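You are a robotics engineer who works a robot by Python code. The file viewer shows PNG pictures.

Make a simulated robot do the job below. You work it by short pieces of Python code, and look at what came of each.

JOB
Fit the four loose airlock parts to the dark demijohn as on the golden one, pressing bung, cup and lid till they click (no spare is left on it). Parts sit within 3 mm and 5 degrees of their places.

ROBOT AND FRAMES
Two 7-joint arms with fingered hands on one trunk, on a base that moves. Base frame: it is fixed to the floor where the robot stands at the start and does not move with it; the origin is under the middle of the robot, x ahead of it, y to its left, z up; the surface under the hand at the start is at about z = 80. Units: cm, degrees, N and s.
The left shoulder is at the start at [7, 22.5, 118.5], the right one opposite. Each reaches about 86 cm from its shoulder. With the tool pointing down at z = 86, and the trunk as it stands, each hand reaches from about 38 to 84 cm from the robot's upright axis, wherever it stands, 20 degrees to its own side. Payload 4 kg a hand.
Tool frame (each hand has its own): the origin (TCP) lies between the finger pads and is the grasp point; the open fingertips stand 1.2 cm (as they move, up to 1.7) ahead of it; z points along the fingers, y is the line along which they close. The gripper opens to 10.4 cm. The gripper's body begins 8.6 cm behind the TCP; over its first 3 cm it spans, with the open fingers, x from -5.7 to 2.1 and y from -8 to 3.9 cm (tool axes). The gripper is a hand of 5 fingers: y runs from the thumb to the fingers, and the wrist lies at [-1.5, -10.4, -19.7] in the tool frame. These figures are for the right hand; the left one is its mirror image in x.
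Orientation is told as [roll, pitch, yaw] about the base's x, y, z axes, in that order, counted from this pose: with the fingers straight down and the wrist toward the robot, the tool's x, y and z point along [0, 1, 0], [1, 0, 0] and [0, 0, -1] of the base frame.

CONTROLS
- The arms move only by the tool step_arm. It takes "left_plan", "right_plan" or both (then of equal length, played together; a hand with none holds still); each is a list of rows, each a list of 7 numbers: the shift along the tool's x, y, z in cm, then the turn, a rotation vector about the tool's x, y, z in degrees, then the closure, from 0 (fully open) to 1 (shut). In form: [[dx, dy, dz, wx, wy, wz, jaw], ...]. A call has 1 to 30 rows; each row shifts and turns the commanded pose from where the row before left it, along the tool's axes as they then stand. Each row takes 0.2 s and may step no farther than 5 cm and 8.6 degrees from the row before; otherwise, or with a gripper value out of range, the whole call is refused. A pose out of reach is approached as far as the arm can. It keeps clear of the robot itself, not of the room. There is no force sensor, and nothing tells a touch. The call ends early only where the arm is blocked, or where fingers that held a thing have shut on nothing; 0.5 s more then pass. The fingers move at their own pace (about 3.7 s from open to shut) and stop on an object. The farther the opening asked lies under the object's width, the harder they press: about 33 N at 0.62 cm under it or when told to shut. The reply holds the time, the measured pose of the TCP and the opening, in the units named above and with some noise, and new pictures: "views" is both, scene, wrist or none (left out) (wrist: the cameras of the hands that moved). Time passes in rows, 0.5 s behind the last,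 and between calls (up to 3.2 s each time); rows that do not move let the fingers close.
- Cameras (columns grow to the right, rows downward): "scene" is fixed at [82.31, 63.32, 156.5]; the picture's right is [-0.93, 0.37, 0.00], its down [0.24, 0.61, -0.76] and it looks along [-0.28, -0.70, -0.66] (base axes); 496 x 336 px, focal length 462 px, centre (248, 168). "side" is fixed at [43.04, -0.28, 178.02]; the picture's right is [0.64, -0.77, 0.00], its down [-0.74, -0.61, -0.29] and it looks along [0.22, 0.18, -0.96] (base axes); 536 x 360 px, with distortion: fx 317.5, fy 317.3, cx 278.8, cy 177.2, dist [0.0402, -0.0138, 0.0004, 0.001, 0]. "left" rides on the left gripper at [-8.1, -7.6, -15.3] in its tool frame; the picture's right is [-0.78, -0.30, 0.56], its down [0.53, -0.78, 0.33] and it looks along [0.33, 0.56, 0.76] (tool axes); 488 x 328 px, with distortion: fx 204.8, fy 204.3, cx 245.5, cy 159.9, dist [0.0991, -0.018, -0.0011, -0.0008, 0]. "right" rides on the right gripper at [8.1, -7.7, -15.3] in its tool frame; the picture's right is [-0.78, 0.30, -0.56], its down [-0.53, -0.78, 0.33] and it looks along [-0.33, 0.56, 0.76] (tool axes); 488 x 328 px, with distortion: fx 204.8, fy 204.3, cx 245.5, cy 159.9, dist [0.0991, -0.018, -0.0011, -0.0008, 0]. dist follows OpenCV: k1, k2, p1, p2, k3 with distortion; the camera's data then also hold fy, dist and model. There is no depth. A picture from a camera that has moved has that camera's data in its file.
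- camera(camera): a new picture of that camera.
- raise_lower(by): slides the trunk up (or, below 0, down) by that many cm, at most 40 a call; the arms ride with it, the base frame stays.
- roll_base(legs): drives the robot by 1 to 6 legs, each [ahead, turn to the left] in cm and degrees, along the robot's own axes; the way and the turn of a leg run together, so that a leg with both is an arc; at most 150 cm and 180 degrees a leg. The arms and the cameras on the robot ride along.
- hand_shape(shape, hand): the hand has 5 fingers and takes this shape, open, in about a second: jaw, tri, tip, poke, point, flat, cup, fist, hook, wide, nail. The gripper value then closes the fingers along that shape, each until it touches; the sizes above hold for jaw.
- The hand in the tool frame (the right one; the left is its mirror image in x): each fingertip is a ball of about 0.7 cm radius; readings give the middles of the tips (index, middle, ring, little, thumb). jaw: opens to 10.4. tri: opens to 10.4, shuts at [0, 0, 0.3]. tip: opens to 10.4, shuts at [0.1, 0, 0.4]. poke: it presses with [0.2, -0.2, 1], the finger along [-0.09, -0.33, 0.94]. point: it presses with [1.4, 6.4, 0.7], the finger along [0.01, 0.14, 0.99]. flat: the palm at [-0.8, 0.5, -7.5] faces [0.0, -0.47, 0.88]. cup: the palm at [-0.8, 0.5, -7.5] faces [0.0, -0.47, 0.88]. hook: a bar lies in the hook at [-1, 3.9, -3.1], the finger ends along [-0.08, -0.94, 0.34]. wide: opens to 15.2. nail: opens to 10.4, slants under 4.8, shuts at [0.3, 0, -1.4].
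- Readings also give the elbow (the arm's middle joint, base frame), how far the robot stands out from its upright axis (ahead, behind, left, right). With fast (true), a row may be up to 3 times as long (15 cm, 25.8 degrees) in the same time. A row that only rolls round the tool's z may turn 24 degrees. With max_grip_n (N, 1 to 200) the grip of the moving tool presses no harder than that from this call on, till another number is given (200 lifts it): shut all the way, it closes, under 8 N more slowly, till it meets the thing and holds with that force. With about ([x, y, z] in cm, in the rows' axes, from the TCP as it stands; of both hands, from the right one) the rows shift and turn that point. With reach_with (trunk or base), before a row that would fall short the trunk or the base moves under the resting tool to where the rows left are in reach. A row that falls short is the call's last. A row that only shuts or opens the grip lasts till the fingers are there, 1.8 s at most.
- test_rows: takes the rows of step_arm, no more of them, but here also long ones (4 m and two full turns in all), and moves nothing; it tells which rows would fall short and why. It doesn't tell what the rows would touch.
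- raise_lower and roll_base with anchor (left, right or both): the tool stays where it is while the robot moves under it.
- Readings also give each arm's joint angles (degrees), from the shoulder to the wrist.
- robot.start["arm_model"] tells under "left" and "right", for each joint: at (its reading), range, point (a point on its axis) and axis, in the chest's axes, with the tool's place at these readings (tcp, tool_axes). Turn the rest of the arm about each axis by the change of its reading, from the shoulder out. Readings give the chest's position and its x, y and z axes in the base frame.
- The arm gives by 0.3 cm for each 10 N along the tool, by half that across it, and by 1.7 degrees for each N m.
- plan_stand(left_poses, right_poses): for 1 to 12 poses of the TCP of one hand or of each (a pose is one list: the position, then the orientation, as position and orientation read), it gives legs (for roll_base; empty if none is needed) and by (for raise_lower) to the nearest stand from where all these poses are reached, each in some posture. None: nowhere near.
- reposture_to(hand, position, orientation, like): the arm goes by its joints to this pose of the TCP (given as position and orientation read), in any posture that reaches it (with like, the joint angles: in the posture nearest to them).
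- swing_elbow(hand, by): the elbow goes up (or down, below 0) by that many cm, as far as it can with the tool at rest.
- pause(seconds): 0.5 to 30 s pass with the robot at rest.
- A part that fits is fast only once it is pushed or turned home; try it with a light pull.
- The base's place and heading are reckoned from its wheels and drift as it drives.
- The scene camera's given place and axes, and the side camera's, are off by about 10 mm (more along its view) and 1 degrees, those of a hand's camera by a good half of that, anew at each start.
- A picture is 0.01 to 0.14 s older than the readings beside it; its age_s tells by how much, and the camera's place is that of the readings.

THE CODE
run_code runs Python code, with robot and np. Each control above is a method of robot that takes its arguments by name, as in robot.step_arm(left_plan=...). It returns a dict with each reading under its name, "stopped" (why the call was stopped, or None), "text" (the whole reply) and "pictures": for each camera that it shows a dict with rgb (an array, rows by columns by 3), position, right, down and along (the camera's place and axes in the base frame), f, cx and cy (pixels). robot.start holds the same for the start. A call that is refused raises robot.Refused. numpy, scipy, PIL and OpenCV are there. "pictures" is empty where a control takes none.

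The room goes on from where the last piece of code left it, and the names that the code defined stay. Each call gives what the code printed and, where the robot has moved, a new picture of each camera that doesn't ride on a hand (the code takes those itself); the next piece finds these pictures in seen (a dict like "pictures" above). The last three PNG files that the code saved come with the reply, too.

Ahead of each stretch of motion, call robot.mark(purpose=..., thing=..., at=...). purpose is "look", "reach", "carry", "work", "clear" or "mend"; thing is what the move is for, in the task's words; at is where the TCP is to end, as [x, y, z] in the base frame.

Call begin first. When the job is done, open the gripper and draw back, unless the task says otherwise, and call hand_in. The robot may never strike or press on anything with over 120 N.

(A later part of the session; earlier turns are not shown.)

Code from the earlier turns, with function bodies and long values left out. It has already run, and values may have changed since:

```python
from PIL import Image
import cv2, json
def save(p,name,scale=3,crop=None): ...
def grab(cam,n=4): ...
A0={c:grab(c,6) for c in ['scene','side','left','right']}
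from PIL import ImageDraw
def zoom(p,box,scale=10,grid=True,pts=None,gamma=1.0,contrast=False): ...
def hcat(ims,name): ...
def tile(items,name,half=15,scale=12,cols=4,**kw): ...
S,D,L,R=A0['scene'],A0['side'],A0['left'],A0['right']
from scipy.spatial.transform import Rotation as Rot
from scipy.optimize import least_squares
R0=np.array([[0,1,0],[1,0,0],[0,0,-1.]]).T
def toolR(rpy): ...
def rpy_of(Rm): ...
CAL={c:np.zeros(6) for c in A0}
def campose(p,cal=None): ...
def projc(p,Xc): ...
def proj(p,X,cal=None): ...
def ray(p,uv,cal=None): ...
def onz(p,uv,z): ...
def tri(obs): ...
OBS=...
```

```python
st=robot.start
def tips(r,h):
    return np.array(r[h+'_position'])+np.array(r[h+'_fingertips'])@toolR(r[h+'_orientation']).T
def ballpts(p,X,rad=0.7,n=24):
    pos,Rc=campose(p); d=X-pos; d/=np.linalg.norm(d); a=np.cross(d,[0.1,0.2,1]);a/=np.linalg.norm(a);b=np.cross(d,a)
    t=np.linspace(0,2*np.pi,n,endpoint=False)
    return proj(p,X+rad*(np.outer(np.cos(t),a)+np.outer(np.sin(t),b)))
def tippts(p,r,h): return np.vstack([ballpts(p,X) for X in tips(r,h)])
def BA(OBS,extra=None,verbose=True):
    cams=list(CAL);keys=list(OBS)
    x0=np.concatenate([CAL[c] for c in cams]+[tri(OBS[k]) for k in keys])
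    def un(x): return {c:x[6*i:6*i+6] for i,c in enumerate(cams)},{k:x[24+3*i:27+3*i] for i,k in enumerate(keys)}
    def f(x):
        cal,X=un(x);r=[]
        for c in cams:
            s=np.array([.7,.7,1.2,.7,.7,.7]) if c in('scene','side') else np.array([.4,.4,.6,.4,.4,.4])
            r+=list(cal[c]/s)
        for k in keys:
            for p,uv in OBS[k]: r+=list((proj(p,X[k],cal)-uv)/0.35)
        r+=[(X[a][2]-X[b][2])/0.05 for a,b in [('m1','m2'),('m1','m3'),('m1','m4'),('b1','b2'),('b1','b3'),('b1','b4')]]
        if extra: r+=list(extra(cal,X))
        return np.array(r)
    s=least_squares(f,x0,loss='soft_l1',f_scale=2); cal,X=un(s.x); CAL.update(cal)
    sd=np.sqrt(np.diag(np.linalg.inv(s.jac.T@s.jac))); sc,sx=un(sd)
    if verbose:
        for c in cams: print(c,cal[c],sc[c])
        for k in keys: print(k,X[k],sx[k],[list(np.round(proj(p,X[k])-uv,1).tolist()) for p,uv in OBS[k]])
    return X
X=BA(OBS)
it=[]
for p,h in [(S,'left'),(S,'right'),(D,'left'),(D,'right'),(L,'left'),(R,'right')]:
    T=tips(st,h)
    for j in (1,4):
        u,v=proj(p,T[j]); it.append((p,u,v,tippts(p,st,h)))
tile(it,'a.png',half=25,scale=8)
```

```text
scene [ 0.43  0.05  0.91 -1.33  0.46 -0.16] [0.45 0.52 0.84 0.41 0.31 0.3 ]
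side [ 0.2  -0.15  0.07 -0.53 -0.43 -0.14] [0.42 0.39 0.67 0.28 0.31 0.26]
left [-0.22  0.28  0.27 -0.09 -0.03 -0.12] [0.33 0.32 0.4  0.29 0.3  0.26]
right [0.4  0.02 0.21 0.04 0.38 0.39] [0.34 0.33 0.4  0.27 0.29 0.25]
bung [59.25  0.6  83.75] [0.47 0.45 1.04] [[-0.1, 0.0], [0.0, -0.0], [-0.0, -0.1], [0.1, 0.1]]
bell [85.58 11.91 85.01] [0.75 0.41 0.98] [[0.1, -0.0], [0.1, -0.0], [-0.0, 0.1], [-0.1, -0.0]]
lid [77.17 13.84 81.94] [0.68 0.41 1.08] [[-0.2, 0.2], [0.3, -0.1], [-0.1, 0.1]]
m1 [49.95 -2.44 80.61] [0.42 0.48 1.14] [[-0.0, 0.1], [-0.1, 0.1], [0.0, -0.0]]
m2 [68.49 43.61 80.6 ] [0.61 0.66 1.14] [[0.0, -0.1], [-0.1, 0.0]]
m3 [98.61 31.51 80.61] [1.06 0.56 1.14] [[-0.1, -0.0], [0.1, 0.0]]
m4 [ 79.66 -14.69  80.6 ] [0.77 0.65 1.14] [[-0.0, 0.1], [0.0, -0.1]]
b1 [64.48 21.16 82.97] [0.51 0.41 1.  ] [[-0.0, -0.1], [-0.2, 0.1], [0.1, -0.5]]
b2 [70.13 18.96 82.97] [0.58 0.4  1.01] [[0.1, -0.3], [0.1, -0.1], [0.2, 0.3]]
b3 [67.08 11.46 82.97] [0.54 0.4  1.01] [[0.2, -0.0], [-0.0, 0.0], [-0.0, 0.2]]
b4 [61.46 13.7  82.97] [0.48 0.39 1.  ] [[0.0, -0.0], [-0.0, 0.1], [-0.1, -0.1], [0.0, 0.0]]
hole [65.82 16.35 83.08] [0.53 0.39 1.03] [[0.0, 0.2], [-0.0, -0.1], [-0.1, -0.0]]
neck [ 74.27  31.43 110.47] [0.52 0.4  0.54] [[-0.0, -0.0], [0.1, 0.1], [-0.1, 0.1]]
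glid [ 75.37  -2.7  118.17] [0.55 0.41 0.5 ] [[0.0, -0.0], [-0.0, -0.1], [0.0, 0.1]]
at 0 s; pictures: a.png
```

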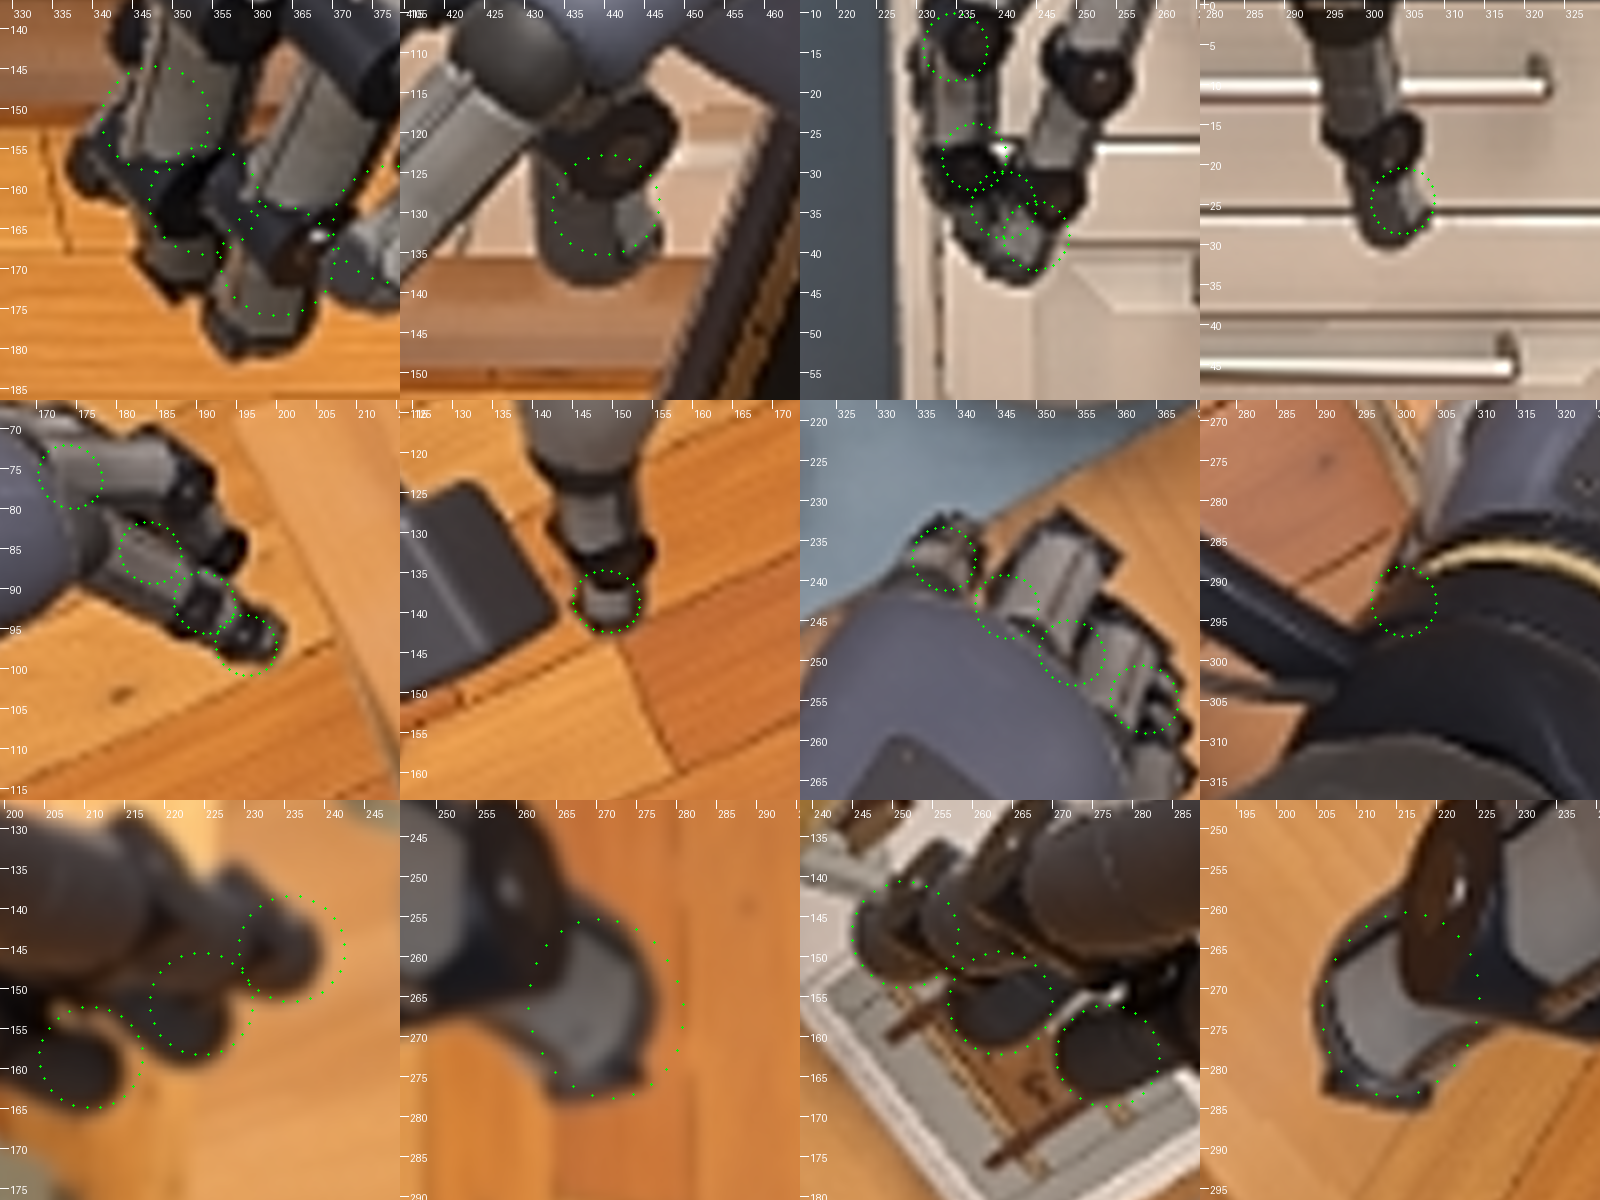

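```python
TL,TR=tips(st,'left'),tips(st,'right')
KN=[(S,TL[4],(438.3,131.5),1.5),(S,TR[4],(302.8,25.5),1.0),(S,TL[2],(360.7,173),2.0),(S,TR[0],(243.5,40),1.2),
    (D,TL[4],(149.4,138.6),0.8),(D,TL[0],(197,96.3),0.8),(D,TR[0],(338.6,236.7),0.8),
    (L,TL[0],(233.2,145.2),1.2),(L,TL[1],(222.3,152.3),1.2),(L,TL[4],(266.3,266.5),1.5),
    (R,TR[0],(251.4,147.6),1.2),(R,TR[1],(263.2,155.8),1.2),(R,TR[4],(215,272.3),1.5)]
def extra(cal,X):
    r=[]
    for p,Xk,uv,s in KN: r+=list((proj(p,Xk,cal)-uv)/s)
    return r
X=BA(OBS,extra)
def circ(c,r,z=None,n=40,Rm=None):
    t=np.linspace(0,2*np.pi,n,endpoint=False); P_=np.stack([r*np.cos(t),r*np.sin(t),0*t],1)
    if Rm is not None: P_=P_@Rm.T
    c=np.array([c[0],c[1],c[2] if z is None else z]); return P_+c
def rings(c,lst,n=40): return np.vstack([circ(c,r,c[2]+dz,n) for r,dz in lst])
zm=X['m1'][2]
M=np.vstack([rings(X['bung'],[(1.9,0),(0.5,0),(1.55,zm-X['bung'][2])]),rings(X['bell'],[(1.2,0),(1.2,zm-X['bell'][2])]),rings(X['lid'],[(2.2,0),(2.2,zm-X['lid'][2])]),
 rings(X['hole'],[(1.9,0),(1.9,5.5)]),rings(X['neck'],[(1.8,0),(2.4,0)]),rings(X['glid'],[(2.2,0),(2.2,-1.3),(1.9,-5.9),(1.8,-7.7),(2.4,-7.7)])])
it=[(p,*proj(p,X[k]+[0,0,dz]),proj(p,M)) for p,k,dz in [(S,'bung',-1),(S,'bell',-2),(R,'lid',0),(R,'hole',2),(L,'hole',2),(S,'hole',4),(D,'hole',2),(R,'bung',0)]]
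tile(it,'a.png',half=20,scale=10)
it=[(p,*proj(p,X[k]+[0,0,dz]),proj(p,M)) for p,k,dz in [(S,'glid',-4),(R,'glid',-4),(S,'neck',0)]]
tile(it,'b.png',half=36,scale=8)
```

```text
scene [ 0.73 -0.29  1.22 -1.35  0.41 -0.06] [0.24 0.27 0.29 0.23 0.19 0.21]
side [ 0.08 -0.09  0.27 -0.58 -0.4  -0.13] [0.29 0.26 0.19 0.22 0.25 0.16]
left [ 0.07  0.26  0.18 -0.1  -0.11 -0.15] [0.11 0.12 0.16 0.24 0.21 0.17]
right [ 0.47 -0.05  0.1  -0.08  0.34  0.35] [0.1  0.11 0.13 0.23 0.23 0.18]
bung [59.04  0.62 84.18] [0.16 0.16 0.32] [[-0.2, 0.0], [-0.0, -0.1], [-0.1, -0.1], [0.2, 0.1]]
bell [85.2  11.82 85.39] [0.24 0.16 0.32] [[0.2, 0.1], [0.2, -0.1], [0.0, 0.1], [-0.1, -0.1]]
lid [76.84 13.74 82.35] [0.27 0.15 0.42] [[-0.2, 0.2], [0.3, -0.1], [-0.1, 0.1]]
m1 [49.79 -2.42 81.03] [0.16 0.17 0.37] [[-0.1, 0.1], [-0.1, 0.1], [0.0, 0.0]]
m2 [68.2  43.28 81.02] [0.25 0.23 0.38] [[-0.0, -0.1], [-0.1, 0.1]]
m3 [98.1  31.26 81.03] [0.41 0.23 0.38] [[-0.1, -0.0], [0.1, -0.0]]
m4 [ 79.3  -14.6   81.02] [0.29 0.26 0.37] [[-0.0, 0.1], [0.0, -0.1]]
b1 [64.22 21.01 83.4 ] [0.18 0.14 0.3 ] [[-0.0, -0.1], [-0.2, 0.1], [0.1, -0.4]]
b2 [69.83 18.82 83.4 ] [0.2  0.14 0.31] [[0.1, -0.3], [0.1, -0.1], [0.2, 0.3]]
b3 [66.81 11.38 83.4 ] [0.19 0.14 0.31] [[0.2, -0.1], [-0.0, 0.1], [-0.0, 0.2]]
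b4 [61.23 13.62 83.4 ] [0.16 0.13 0.3 ] [[0.0, -0.1], [-0.0, 0.2], [-0.1, -0.1], [-0.0, -0.1]]
hole [65.54 16.23 83.54] [0.2  0.13 0.38] [[0.0, 0.1], [-0.0, -0.0], [-0.1, -0.0]]
neck [ 73.92  31.2  110.67] [0.14 0.1  0.16] [[-0.1, -0.1], [0.1, 0.3], [-0.3, 0.2]]
glid [ 74.99  -2.66 118.43] [0.14 0.11 0.15] [[0.0, 0.1], [-0.1, -0.0], [0.1, 0.0]]
at 0 s; pictures: a.png, b.png
```

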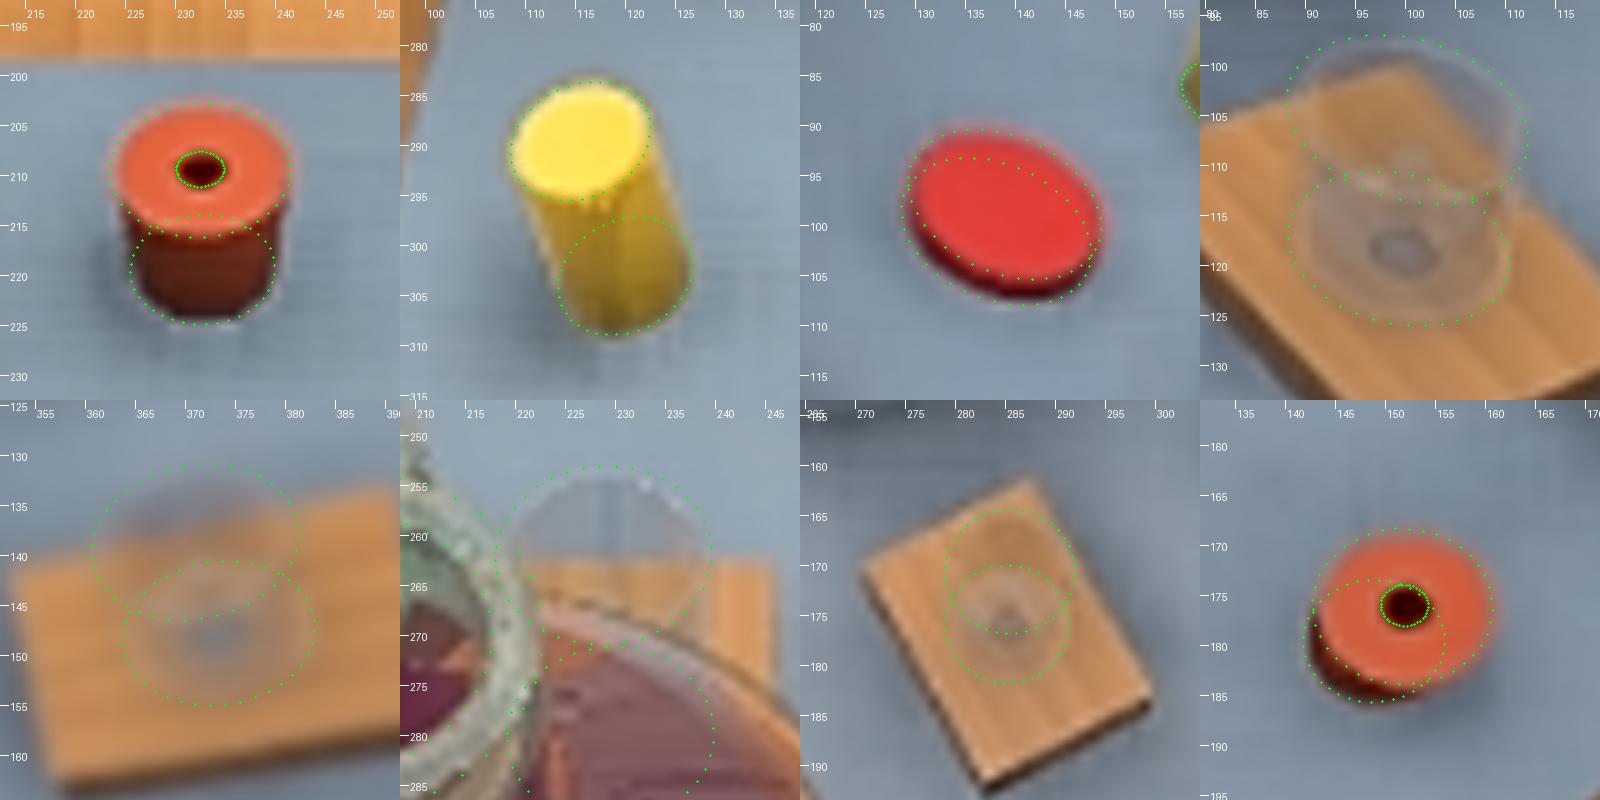

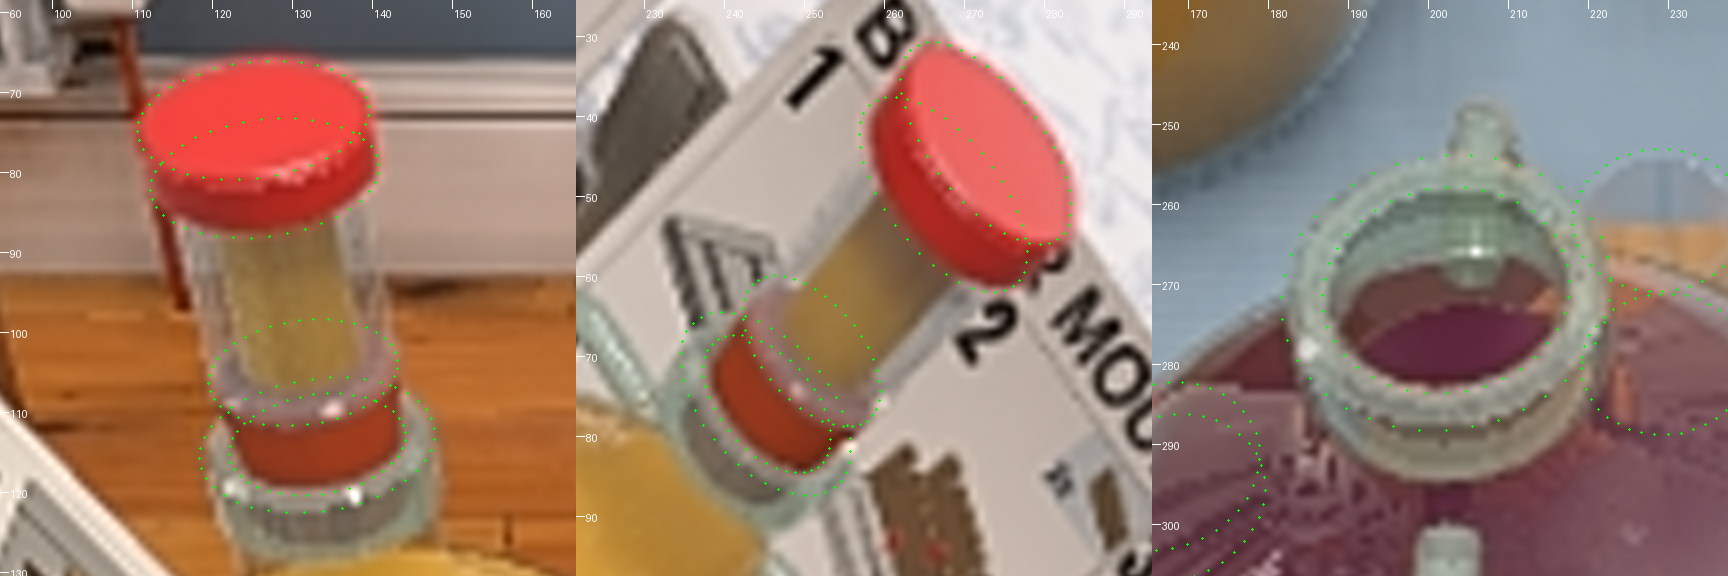

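```python
PROF=[(8.2,0.5),(8.2,8),(8.2,16),(8.2,18.5),(7.5,22),(5.5,25),(2.2,27.5)]
M=np.vstack([rings([*X[k][:2],zm],PROF,60) for k in('neck','glid')])
hcat([zoom(S,(80,100,290,336),4,pts=proj(S,M)),zoom(R,(0,0,290,200),4,pts=proj(R,M))],'a.png')
hcat([zoom(D,(215,0,536,280),4,pts=proj(D,M))],'b.png')
for nm,uv in [('cardA front r',(353,132)),('cardB front l',(360,143)),('cardB front r',(437,259)),('cardA front l',(291,41))]:
    print(nm,onz(D,uv,zm-0.3))
print('cardB top l',tri([(D,(430,79)),(R,(260.5,18.5)),(S,(41,56))]))
poses=[[59,0.6,83.3,0,0,10],[65.5,16.2,87.5,0,0,0],[85.2,11.8,84.5,0,0,-10],[76.8,13.7,82,0,0,10],[73.9,31.2,111,0,0,20],[73.9,31.2,126,0,0,20]]
print(robot.plan_stand(right_poses=poses)['text'])
print(robot.plan_stand(left_poses=[p[:5]+[-20] for p in poses])['text'])
```

```text
cardA front r [92.17  9.07 80.73]
cardB front l [90.45  5.01 80.73]
cardB front r [ 74.83 -33.39  80.73]
cardA front l [106.81  47.33  80.73]
cardB top l [ 86.26  -0.41 120.94]
legs: [[0.0, 45.0], [31.82, 0.0], [0.0, -45.0]]
by: 0.0
legs: [[0.0, 18.4], [23.72, 0.0], [0.0, -18.4]]
by: 0.0
at 0 s; pictures: scene, side, a.png, b.png
```

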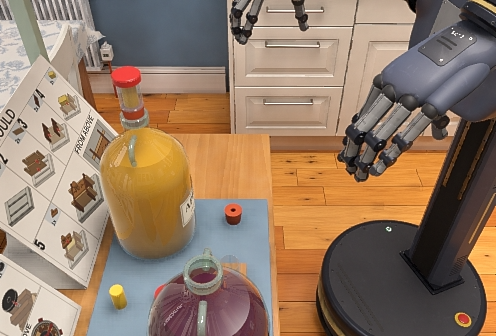

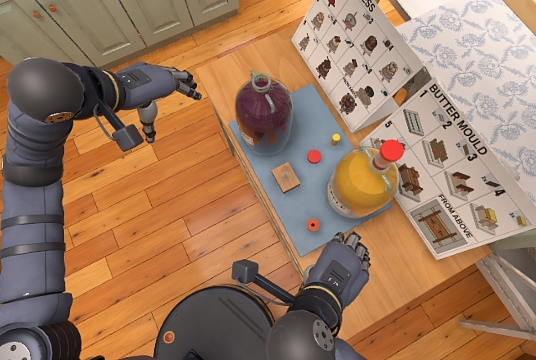

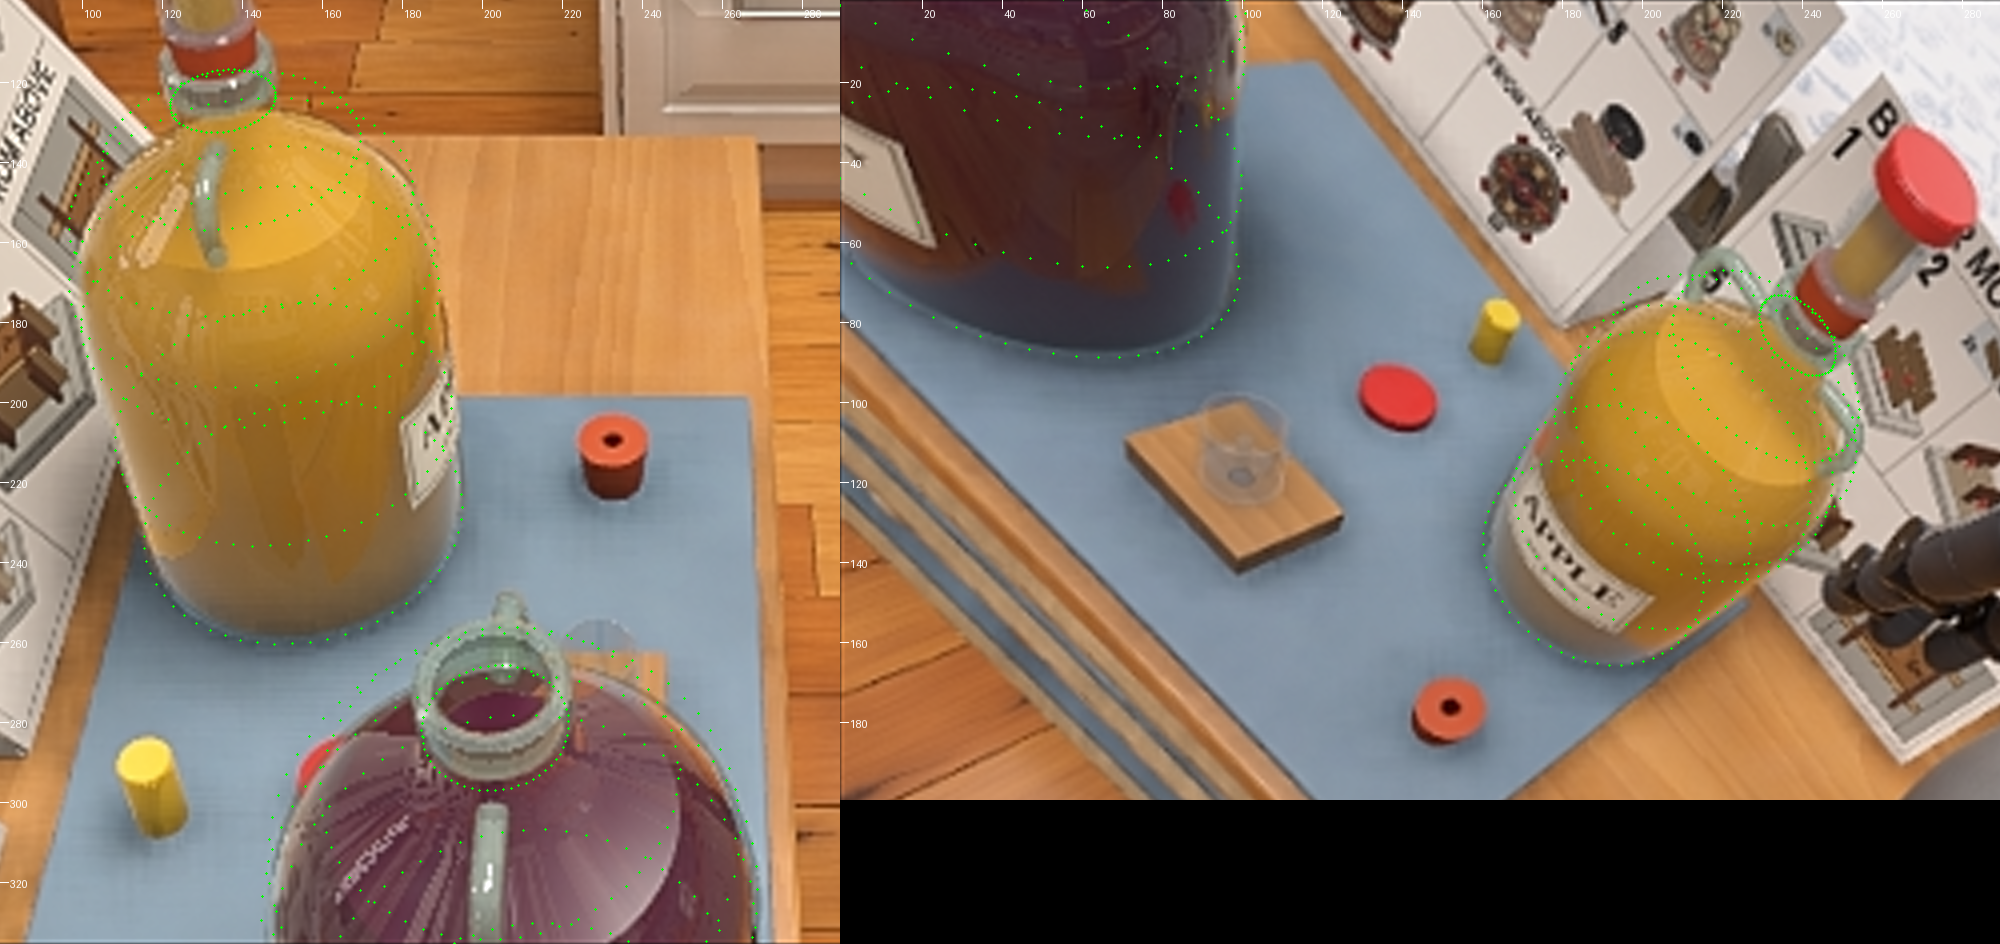

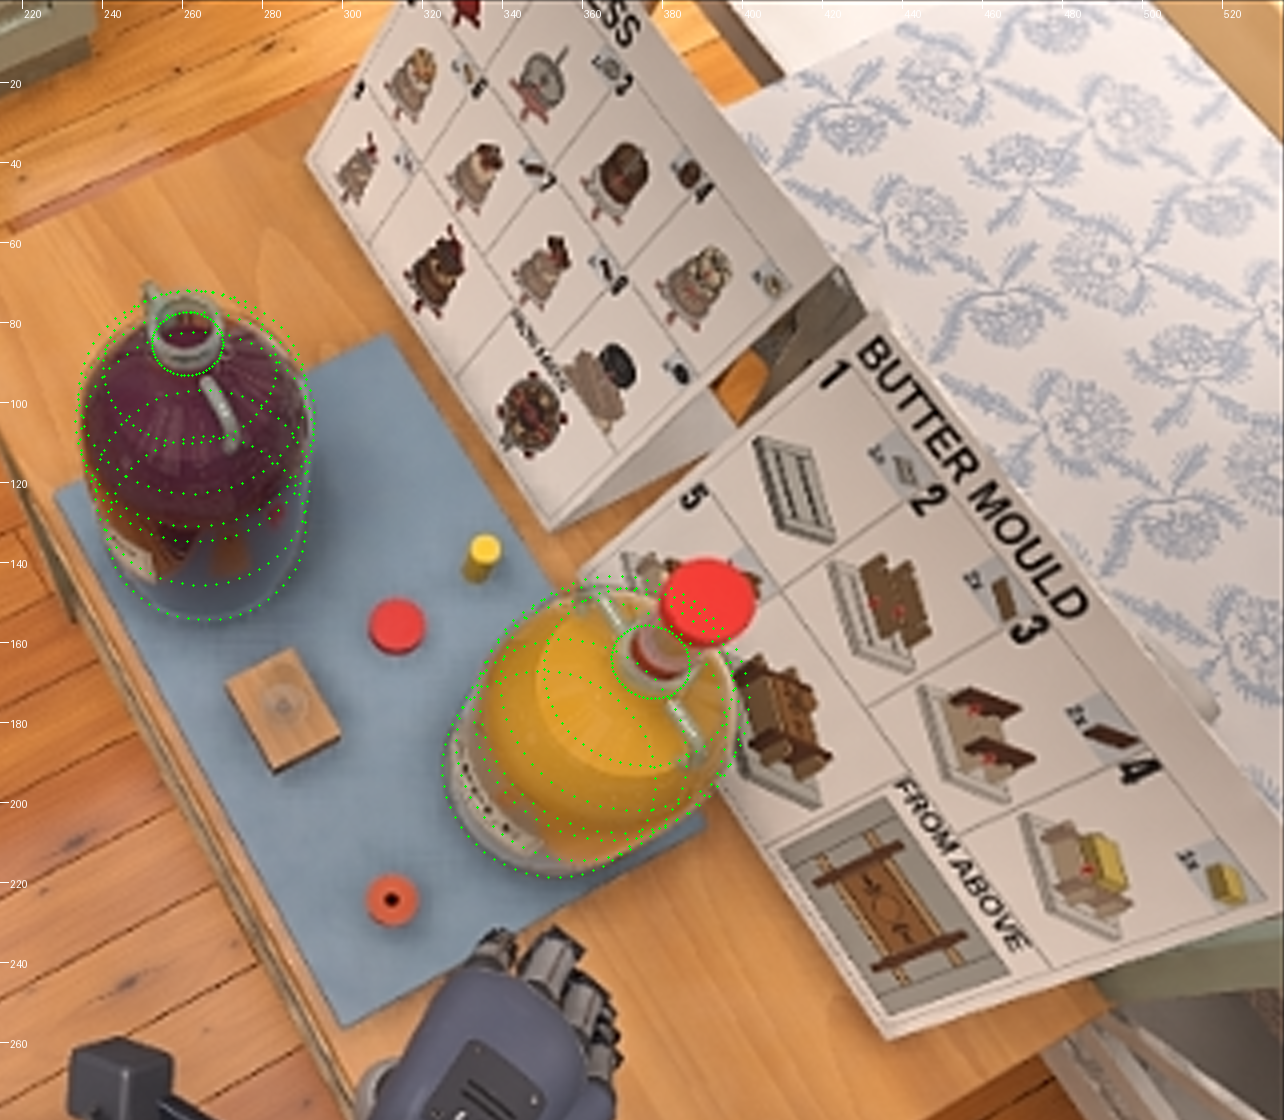

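```python
AM=st['arm_model']
def rodr(a,t):
    K=np.array([[0,-a[2],a[1]],[a[2],0,-a[0]],[-a[1],a[0],0]]); return np.eye(3)+np.sin(t)*K+(1-np.cos(t))*K@K
AMN={h:dict(at=np.array(m['at']),pt=np.array(m['point']),ax=np.array(m['axis'])/np.linalg.norm(m['axis'],axis=1)[:,None],tcp=np.array(m['tcp']),T=np.array(m['tool_axes']).T,rng=np.array(m['range'])) for h,m in AM.items()}
def fk(h,q):
    m=AMN[h];Rm=np.eye(3);t=np.zeros(3);pts=[];axs=[]
    for i in range(7):
        pts.append(Rm@m['pt'][i]+t);axs.append(Rm@m['ax'][i])
        Ri=rodr(m['ax'][i],np.radians(q[i]-m['at'][i])); t=t+Rm@(m['pt'][i]-Ri@m['pt'][i]); Rm=Rm@Ri
    return Rm@m['tcp']+t,Rm@m['T'],np.array(pts),np.array(axs)
def ik(h,pos,Rt,q0,chest,it=60,cent=0.05):
    cp,cR=chest; pos=cR.T@(np.array(pos)-cp);Rt=cR.T@Rt;q=np.array(q0,float);rng=AMN[h]['rng'];mid=rng.mean(1);hw=(rng[:,1]-rng[:,0])/2
    for k in range(it):
        p,Rm,pts,axs=fk(h,q); e=np.r_[pos-p,20*Rot.from_matrix(Rt@Rm.T).as_rotvec()]
        if k>it//2 and np.linalg.norm(e)<0.02: break
        J=np.vstack([np.cross(axs,p-pts).T,20*axs.T]); Ji=J.T@np.linalg.inv(J@J.T+1.0*np.eye(6))
        dq=Ji@e
        if k<it//2: dq=dq+(np.eye(7)-Ji@J)@(-cent*((q-mid)/hw)**5)
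        dq*=min(1,0.3/(np.abs(dq).max()+1e-9)); q=np.clip(q+np.degrees(dq),rng[:,0],rng[:,1])
    return q,np.linalg.norm(e),pts@cR.T+cp
def chest_of(r): return np.array(r['chest position']),np.array(r['chest axes']).T
def chest_at(x,y,hd,z): return np.array([x,y,z]),Rot.from_euler('z',hd,degrees=True).as_matrix()
HS=np.array([[-1.5,-10.4,-19.7,4.8],[-1.5,-7.1,-15.3,4.0],[-1.5,-4.8,-12.3,3.6],[-3.3,-2,-10.3,2.5],[-0.3,-2,-10.3,2.5],[-3.9,1.8,-8.3,2],[0.3,1.8,-8.3,2],[-1.8,1.8,-8.3,2],
 [0,-5.3,-8,2.4],[0,-5,-4,1.4],[8.6,-8.5,-16.4,3.1],[4,-8,-16,1.5],[0.8,4.7,-3.5,1.3],[-1.2,4.9,-3.5,1.3],[-3,4.7,-3.5,1.3],[-4.6,4.3,-4,1.2]])
def handspheres(h,pos,Rt):
    s=HS.copy()
    if h=='left': s[:,0]*=-1
    return np.c_[s[:,:3]@Rt.T+pos,s[:,3]]
def armspheres(el,wr): return np.array([[*(wr+(el-wr)*t),4.8+0.8*t] for t in np.linspace(0.12,1,8)])
ims=[]
for p in (S,D):
    pts=[]
    for h in('left','right'):
        s=handspheres(h,np.array(st[h+'_position']),toolR(st[h+'_orientation'])); s=np.vstack([s,armspheres(np.array(st[h+'_elbow']),s[0,:3])])
        pts+=[ballpts(p,a[:3],a[3],50) for a in s]
    pts=np.vstack(pts)
    ims.append(zoom(p,(200,0,496,200) if p is S else (0,30,400,360),3,pts=pts))
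hcat(ims,'a.png')
print(onz(D,(100,68),0),onz(D,(268,12),0),onz(S,(300,150),0),onz(S,(450,150),0))
print(robot.test_rows(right_plan=[[5,5,10,0,0,0,0.3]]))
```

```text
[ 65.47 168.22  -0.  ] [167.76 113.6    0.  ] [-14.71 -98.3    0.  ] [-88.03 -69.09   0.  ]
{'stopped': None, 'text': 'every row is in reach\nright fingertips at the last pose, as now bent (base frame): [[59.3, 0.1, 109.3], [59.4, -1.6, 109.2], [59.4, -3.3, 109.6], [59.2, -4.8, 111.5], [47.6, -0.5, 109.4]]', 'every row is in reach': '', 'right fingertips at the last pose, as now bent (base frame)': [[59.3, 0.1, 109.3], [59.4, -1.6, 109.2], [59.4, -3.3, 109.6], [59.2, -4.8, 111.5], [47.6, -0.5, 109.4]], 'pictures': {}}
at 0 s; pictures: scene, side
```

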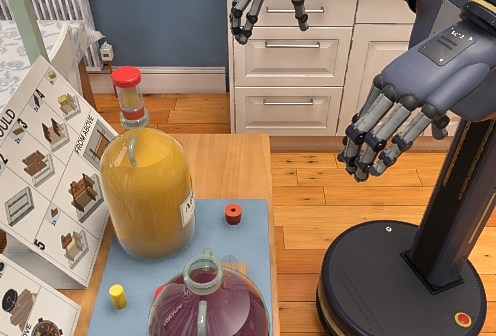

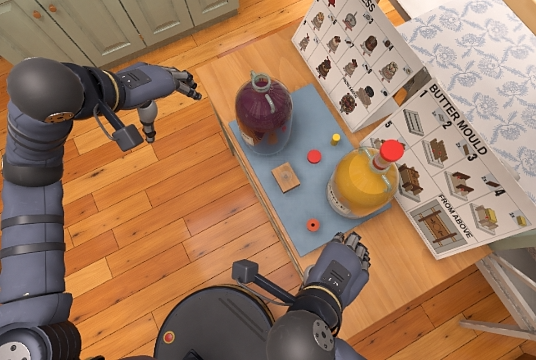

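View /workdir/runs/start0/a.png

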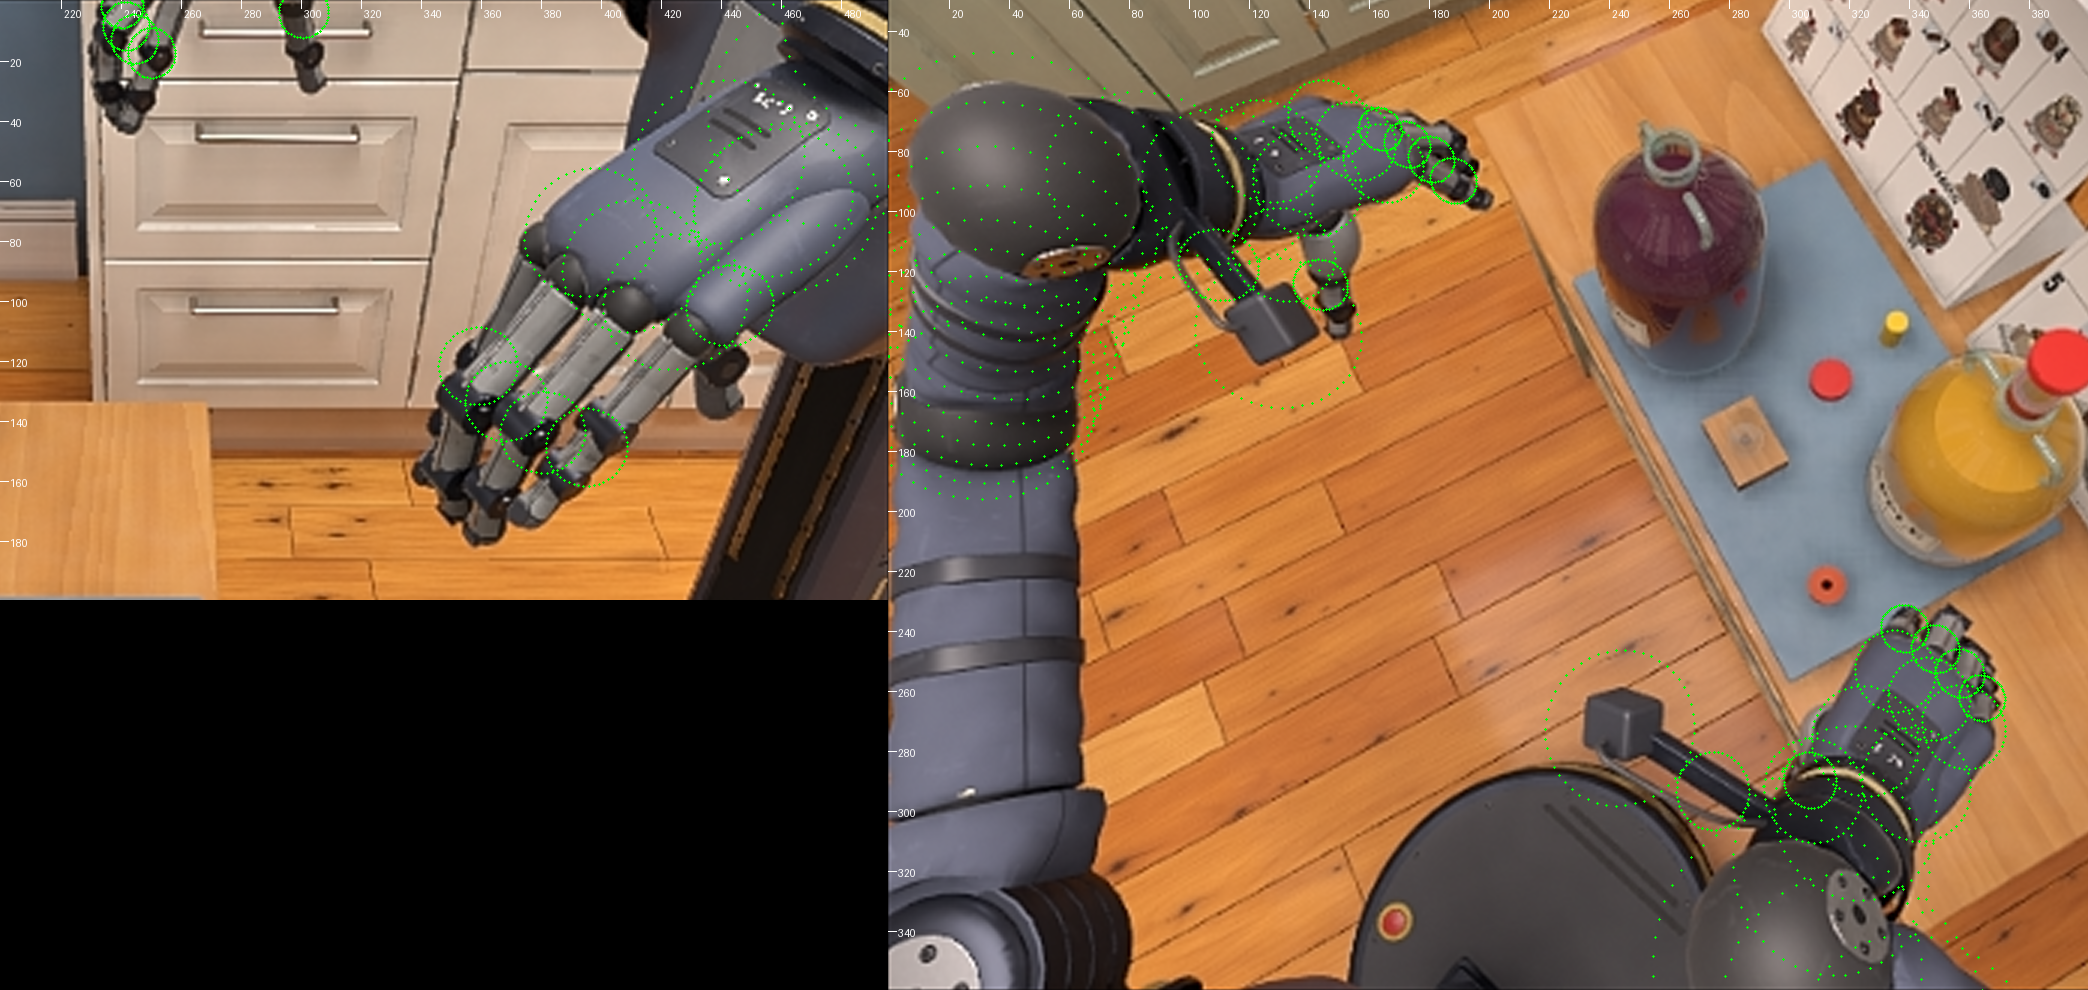

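```python
HS[0,3]=4.0; HS[1,3]=3.5; HS[10]=[8.5,-8.3,-16.2,2.0]; HS[11,3]=1.0
def armspheres(el,wr): return np.array([[*(wr+(el-wr)*t),4.0+0.6*t] for t in np.linspace(0.12,1,8)])
prof=np.array([(8.0,0),(8.0,17.5),(7.6,20.5),(6.3,23),(4.5,25.2),(2.3,27),(2.4,29.7),(2.2,37.5),(0,37.5)])
def profd(r,z,pr):
    p=np.stack([r,z],-1)[:,None,:];a=pr[:-1][None];b=pr[1:][None]
    t=np.clip(((p-a)*(b-a)).sum(-1)/((b-a)**2).sum(-1),0,1)
    d=np.linalg.norm(p-(a+t[...,None]*(b-a)),axis=-1).min(1)
    inside=(r<np.interp(z,pr[:-1,1],pr[:-1,0]))&(z<pr[-1,1]); return np.where(inside,-d,d)
na=np.array([0.928,-0.373,0]);nb=np.array([0.373,0.928,0])
def clear(s,darktop=37.5,skipdark=False):
    out={}
    for k in('neck','glid'):
        if k=='neck' and skipdark: continue
        pr=prof.copy()
        if k=='neck': pr[-2:,1]=darktop
        c=np.array([*X[k][:2],zm]); v=s[:,:3]-c
        d=profd(np.hypot(v[:,0],v[:,1]),v[:,2],pr)-s[:,3]
        for sg in(1,-1): d=np.minimum(d,np.linalg.norm(v-(sg*nb*4.8+[0,0,26]),axis=1)-2.6-s[:,3])
        out[k]=(round(float(d.min()),1),int(d.argmin()))
    d=(81.8+0.3*(s[:,2]-zm)-s[:,:3]@na)-s[:,3]; out['card']=(round(float(d.min()),1),int(d.argmin()))
    return out
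G={'bung':[*X['bung'][:2],83.8],'cup':[*X['hole'][:2],88],'bell':[*X['bell'][:2],85],'lid':[*X['lid'][:2],82.2]}
for h in('right','left'):
  for k,g in G.items():
    print(h,k,[(yw,min(v[0] for dz in(0,5,10,15) for v in clear(handspheres(h,np.array(g)+[0,0,dz],toolR([0,0,yw]))).values())) for yw in range(-50,41,10)])
def arc(d,th):
    t=np.radians(th); return (d/t*np.sin(t),d/t*(1-np.cos(t)),th) if th else (d,0,0)
def evalstand(h,stand,z,tg):
    ch=chest_at(*stand,z); o=[]
    for k,g,yw in tg:
        q,e,pts=ik(h,g,toolR([0,0,yw]),st[h+'_joint angles'],ch)
        s=armspheres(pts[3],pts[5]); m=np.minimum(q-AMN[h]['rng'][:,0],AMN[h]['rng'][:,1]-q)
        o.append(f"{k}: e{e:.1f} m{m.min():.0f}(j{m.argmin()+1}) c{min(v[0] for v in clear(s).values()):.0f}")
    print(h,np.round(stand,0),z,'gap',round(46-np.dot(stand[:2],na[:2])-27,1),' | '.join(o))
N=X['neck']
tg=[('bung',G['bung'],0),('cup',G['cup'],0),('bell',G['bell'],-15),('lid',G['lid'],0),('n111',[*N[:2],112],15),('n124',[*N[:2],124],15)]
for stand in [arc(14,30),arc(16,45),(17*np.cos(.52),17*np.sin(.52),30),(20,17,40),(20,17,20),(21,21,0)]:
    for z in (125,135): evalstand('right',stand,z,tg)
```

```text
right bung [(-50, 3.0), (-40, 2.6), (-30, 2.3), (-20, 2.2), (-10, 2.1), (0, 1.9), (10, 1.6), (20, 1.1), (30, 0.8), (40, 0.8)]
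right cup [(-50, -0.5), (-40, 1.2), (-30, 3.0), (-20, 4.8), (-10, 5.7), (0, 5.3), (10, 4.6), (20, 4.0), (30, 3.5), (40, 3.2)]
right bell [(-50, 2.1), (-40, 3.1), (-30, 1.8), (-20, 1.0), (-10, 0.9), (0, 1.6), (10, 0.7), (20, -1.0), (30, -2.4), (40, -3.1)]
right lid [(-50, -3.0), (-40, -4.0), (-30, -4.1), (-20, -3.1), (-10, -1.5), (0, 0.5), (10, 2.3), (20, 1.8), (30, 0.2), (40, -1.6)]
left bung [(-50, 0.9), (-40, 1.3), (-30, 1.7), (-20, 2.0), (-10, 2.2), (0, 2.2), (10, 2.4), (20, 2.7), (30, 3.2), (40, 3.8)]
left cup [(-50, 2.9), (-40, 3.1), (-30, 3.4), (-20, 3.1), (-10, 2.5), (0, 1.9), (10, 1.7), (20, 1.7), (30, 2.0), (40, 2.5)]
left bell [(-50, 1.3), (-40, 1.6), (-30, 1.7), (-20, -0.3), (-10, -2.1), (0, -3.3), (10, -3.7), (20, -3.2), (30, -1.8), (40, -1.5)]
left lid [(-50, -2.6), (-40, -1.1), (-30, 0.6), (-20, 2.4), (-10, 2.3), (0, 0.2), (10, -1.8), (20, -3.7), (30, -5.0), (40, -5.3)]
right [13.  4. 30.] 125 gap 7.9 bung: e0.6 m0(j5) c13 | cup: e0.0 m19(j5) c8 | bell: e0.0 m26(j5) c-0 | lid: e0.0 m16(j5) c1 | n111: e0.0 m31(j6) c11 | n124: e0.0 m25(j6) c17
right [13.  4. 30.] 135 gap 7.9 bung: e1.5 m0(j5) c12 | cup: e0.0 m10(j5) c9 | bell: e0.0 m23(j5) c2 | lid: e0.0 m11(j5) c3 | n111: e0.0 m37(j5) c13 | n124: e0.0 m30(j6) c20
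right [14.  6. 45.] 125 gap 7.9 bung: e6.7 m0(j5) c12 | cup: e0.0 m14(j5) c5 | bell: e0.0 m22(j5) c-2 | lid: e0.0 m11(j5) c1 | n111: e0.0 m23(j6) c6 | n124: e0.0 m16(j6) c12
right [14.  6. 45.] 135 gap 7.9 bung: e5.0 m0(j3) c7 | cup: e0.0 m4(j5) c5 | bell: e0.0 m17(j5) c-1 | lid: e0.0 m4(j5) c3 | n111: e0.0 m30(j6) c11 | n124: e0.0 m21(j6) c17
right [15.  8. 30.] 125 gap 8.5 bung: e3.8 m0(j5) c14 | cup: e0.0 m15(j5) c7 | bell: e0.0 m23(j5) c-0 | lid: e0.0 m13(j5) c1 | n111: e0.0 m28(j6) c9 | n124: e0.0 m22(j6) c15
right [15.  8. 30.] 135 gap 8.5 bung: e3.6 m0(j3) c11 | cup: e0.0 m6(j5) c8 | bell: e0.0 m19(j5) c1 | lid: e0.0 m6(j5) c3 | n111: e0.0 m34(j6) c13 | n124: e0.0 m27(j6) c19
right [20 17 40] 125 gap 6.8 bung: e17.6 m0(j4) c13 | cup: e0.0 m1(j5) c4 | bell: e0.0 m16(j5) c-2 | lid: e0.0 m2(j5) c1 | n111: e0.0 m18(j6) c5 | n124: e0.0 m11(j6) c11
right [20 17 40] 135 gap 6.8 bung: e12.9 m0(j3) c6 | cup: e2.1 m0(j5) c3 | bell: e0.0 m8(j5) c-2 | lid: e2.9 m0(j5) c0 | n111: e0.0 m20(j4) c10 | n124: e0.0 m17(j6) c16
right [20 17 20] 125 gap 6.8 bung: e8.9 m0(j5) c15 | cup: e0.0 m9(j5) c6 | bell: e0.0 m19(j5) c-0 | lid: e0.0 m8(j5) c1 | n111: e0.0 m27(j6) c8 | n124: e0.0 m21(j6) c15
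right [20 17 20] 135 gap 6.8 bung: e8.5 m0(j3) c12 | cup: e0.1 m0(j5) c7 | bell: e0.0 m12(j5) c1 | lid: e0.1 m0(j5) c3 | n111: e0.0 m32(j6) c12 | n124: e0.0 m26(j6) c19
right [21 21  0] 125 gap 7.3 bung: e4.2 m0(j5) c16 | cup: e0.0 m11(j5) c11 | bell: e0.0 m22(j5) c1 | lid: e0.0 m12(j5) c3 | n111: e0.0 m30(j2) c13 | n124: e0.0 m29(j2) c19
right [21 21  0] 135 gap 7.3 bung: e9.1 m0(j5) c16 | cup: e0.0 m0(j5) c13 | bell: e0.0 m17(j5) c2 | lid: e0.0 m4(j5) c4 | n111: e0.0 m30(j2) c13 | n124: e0.0 m30(j2) c22
at 0 s; pictures: none, as the robot has not moved
```

```python
c1=tri([(D,(433.5,77.5)),(R,(260.5,18.5))]);c2=tri([(D,(532,224)),(S,(41,56))]);print(c1,c1@na,c2,c2@na)
for k,yws in [('bell',(-50,-45,-40,-35)),('lid',(8,12,16,20)),('bung',(-30,-10,10))]:
    for yw in yws:
        for roll in (0,):
            print(k,yw,[clear(handspheres('right',np.array(G[k])+[0,0,dz],toolR([0,0,yw]))) for dz in (0,8)])
tg=[('bung',G['bung'],-10),('cup',G['cup'],0),('bell',G['bell'],-40),('lid',G['lid'],13),('n111',[*N[:2],112],10),('n124',[*N[:2],124],10)]
for stand in [arc(12,15),arc(15,15),arc(12,22),arc(15,22),arc(12,30)]:
    for z in (128,134,140): evalstand('right',stand,z,tg)
```

```text
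[104.26  -0.25 106.26] 96.84330846002082 [ 87.61 -37.18 105.76] 95.17080745420324
bell -50 [{'neck': (2.1, 0), 'glid': (3.3, 15), 'card': (3.6, 12)}, {'neck': (4.5, 0), 'glid': (3.3, 15), 'card': (6.0, 12)}]
bell -45 [{'neck': (2.6, 0), 'glid': (3.6, 5), 'card': (3.4, 12)}, {'neck': (4.7, 0), 'glid': (3.7, 15), 'card': (5.8, 12)}]
bell -40 [{'neck': (3.1, 10), 'glid': (3.8, 5), 'card': (3.4, 12)}, {'neck': (5.1, 0), 'glid': (4.1, 5), 'card': (5.8, 12)}]
bell -35 [{'neck': (2.4, 10), 'glid': (3.9, 5), 'card': (3.3, 12)}, {'neck': (5.6, 0), 'glid': (4.3, 5), 'card': (5.7, 12)}]
lid 8 [{'neck': (2.1, 10), 'glid': (2.4, 3), 'card': (10.0, 15)}, {'neck': (2.8, 10), 'glid': (2.6, 3), 'card': (12.4, 15)}]
lid 12 [{'neck': (2.9, 10), 'glid': (2.3, 3), 'card': (9.8, 15)}, {'neck': (3.7, 10), 'glid': (2.5, 3), 'card': (12.2, 15)}]
lid 16 [{'neck': (3.7, 10), 'glid': (2.2, 3), 'card': (9.8, 15)}, {'neck': (4.5, 10), 'glid': (2.4, 3), 'card': (12.2, 15)}]
lid 20 [{'neck': (4.6, 10), 'glid': (1.8, 1), 'card': (9.7, 15)}, {'neck': (5.3, 10), 'glid': (2.4, 3), 'card': (12.1, 15)}]
bung -30 [{'neck': (16.2, 10), 'glid': (2.3, 12), 'card': (23.1, 12)}, {'neck': (17.1, 10), 'glid': (2.3, 12), 'card': (25.5, 12)}]
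bung -10 [{'neck': (20.0, 10), 'glid': (2.1, 13), 'card': (22.6, 14)}, {'neck': (21.1, 10), 'glid': (2.1, 13), 'card': (25.0, 14)}]
bung 10 [{'neck': (21.5, 12), 'glid': (1.6, 14), 'card': (22.0, 15)}, {'neck': (21.5, 12), 'glid': (1.6, 14), 'card': (24.4, 15)}]
right [12.  2. 15.] 128 gap 8.6 bung: e0.0 m8(j5) c14 | cup: e0.0 m21(j5) c12 | bell: e2.9 m0(j4) c5 | lid: e0.0 m21(j5) c2 | n111: e0.0 m10(j2) c13 | n124: e0.0 m4(j2) c23
right [12.  2. 15.] 134 gap 8.6 bung: e0.0 m3(j5) c15 | cup: e0.0 m17(j5) c13 | bell: e5.1 m0(j4) c6 | lid: e0.0 m20(j5) c3 | n111: e0.0 m10(j2) c13 | n124: e0.0 m8(j2) c23
right [12.  2. 15.] 140 gap 8.6 bung: e0.0 m1(j5) c15 | cup: e0.0 m13(j5) c14 | bell: e7.7 m0(j4) c6 | lid: e0.0 m17(j2) c4 | n111: e0.0 m8(j2) c14 | n124: e0.0 m10(j2) c23
right [15.  2. 15.] 128 gap 6.0 bung: e0.0 m7(j5) c14 | cup: e0.0 m21(j5) c11 | bell: e0.4 m1(j4) c5 | lid: e0.0 m18(j5) c1 | n111: e0.0 m13(j2) c13 | n124: e0.0 m10(j2) c22
right [15.  2. 15.] 134 gap 6.0 bung: e0.0 m2(j5) c14 | cup: e0.0 m16(j5) c12 | bell: e2.9 m0(j4) c5 | lid: e0.0 m15(j5) c2 | n111: e0.0 m13(j2) c13 | n124: e0.0 m12(j2) c23
right [15.  2. 15.] 140 gap 6.0 bung: e0.0 m0(j5) c14 | cup: e0.0 m12(j5) c13 | bell: e5.6 m0(j4) c6 | lid: e0.0 m15(j5) c3 | n111: e0.0 m12(j2) c13 | n124: e0.0 m13(j2) c23
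right [12.  2. 22.] 128 gap 9.0 bung: e0.0 m5(j5) c14 | cup: e0.0 m19(j5) c11 | bell: e0.0 m5(j4) c5 | lid: e0.0 m18(j5) c2 | n111: e0.0 m24(j2) c13 | n124: e0.0 m21(j2) c22
right [12.  2. 22.] 134 gap 9.0 bung: e0.0 m1(j5) c14 | cup: e0.0 m15(j5) c12 | bell: e2.5 m0(j4) c6 | lid: e0.0 m15(j5) c2 | n111: e0.0 m24(j2) c13 | n124: e0.0 m23(j2) c23
right [12.  2. 22.] 140 gap 9.0 bung: e0.0 m0(j5) c15 | cup: e0.0 m11(j5) c13 | bell: e5.1 m2(j4) c6 | lid: e0.0 m15(j5) c3 | n111: e0.0 m23(j2) c13 | n124: e0.0 m24(j2) c23
right [15.  3. 22.] 128 gap 6.5 bung: e0.0 m4(j5) c13 | cup: e0.0 m19(j5) c9 | bell: e0.0 m30(j2) c3 | lid: e0.0 m14(j5) c1 | n111: e0.0 m26(j2) c13 | n124: e0.0 m24(j2) c20
right [15.  3. 22.] 134 gap 6.5 bung: e0.0 m0(j5) c14 | cup: e0.0 m13(j5) c10 | bell: e0.0 m8(j4) c5 | lid: e0.0 m11(j5) c2 | n111: e0.0 m26(j2) c13 | n124: e0.0 m25(j2) c21
right [15.  3. 22.] 140 gap 6.5 bung: e0.0 m0(j5) c14 | cup: e0.0 m9(j5) c11 | bell: e3.1 m0(j4) c6 | lid: e0.0 m9(j5) c2 | n111: e0.0 m25(j2) c13 | n124: e0.0 m26(j2) c23
right [11.  3. 30.] 128 gap 9.5 bung: e0.0 m2(j5) c14 | cup: e0.0 m17(j5) c10 | bell: e0.0 m33(j5) c3 | lid: e0.0 m14(j5) c1 | n111: e0.0 m32(j6) c13 | n124: e0.0 m26(j6) c19
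right [11.  3. 30.] 134 gap 9.5 bung: e0.2 m0(j5) c14 | cup: e0.0 m12(j5) c10 | bell: e0.0 m21(j4) c5 | lid: e0.0 m11(j5) c2 | n111: e0.0 m36(j6) c13 | n124: e0.0 m29(j6) c21
right [11.  3. 30.] 140 gap 9.5 bung: e0.2 m0(j5) c14 | cup: e0.0 m8(j5) c11 | bell: e2.3 m17(j4) c6 | lid: e0.0 m8(j5) c3 | n111: e0.0 m34(j5) c13 | n124: e0.0 m32(j6) c23
at 0 s; pictures: none, as the robot has not moved
```

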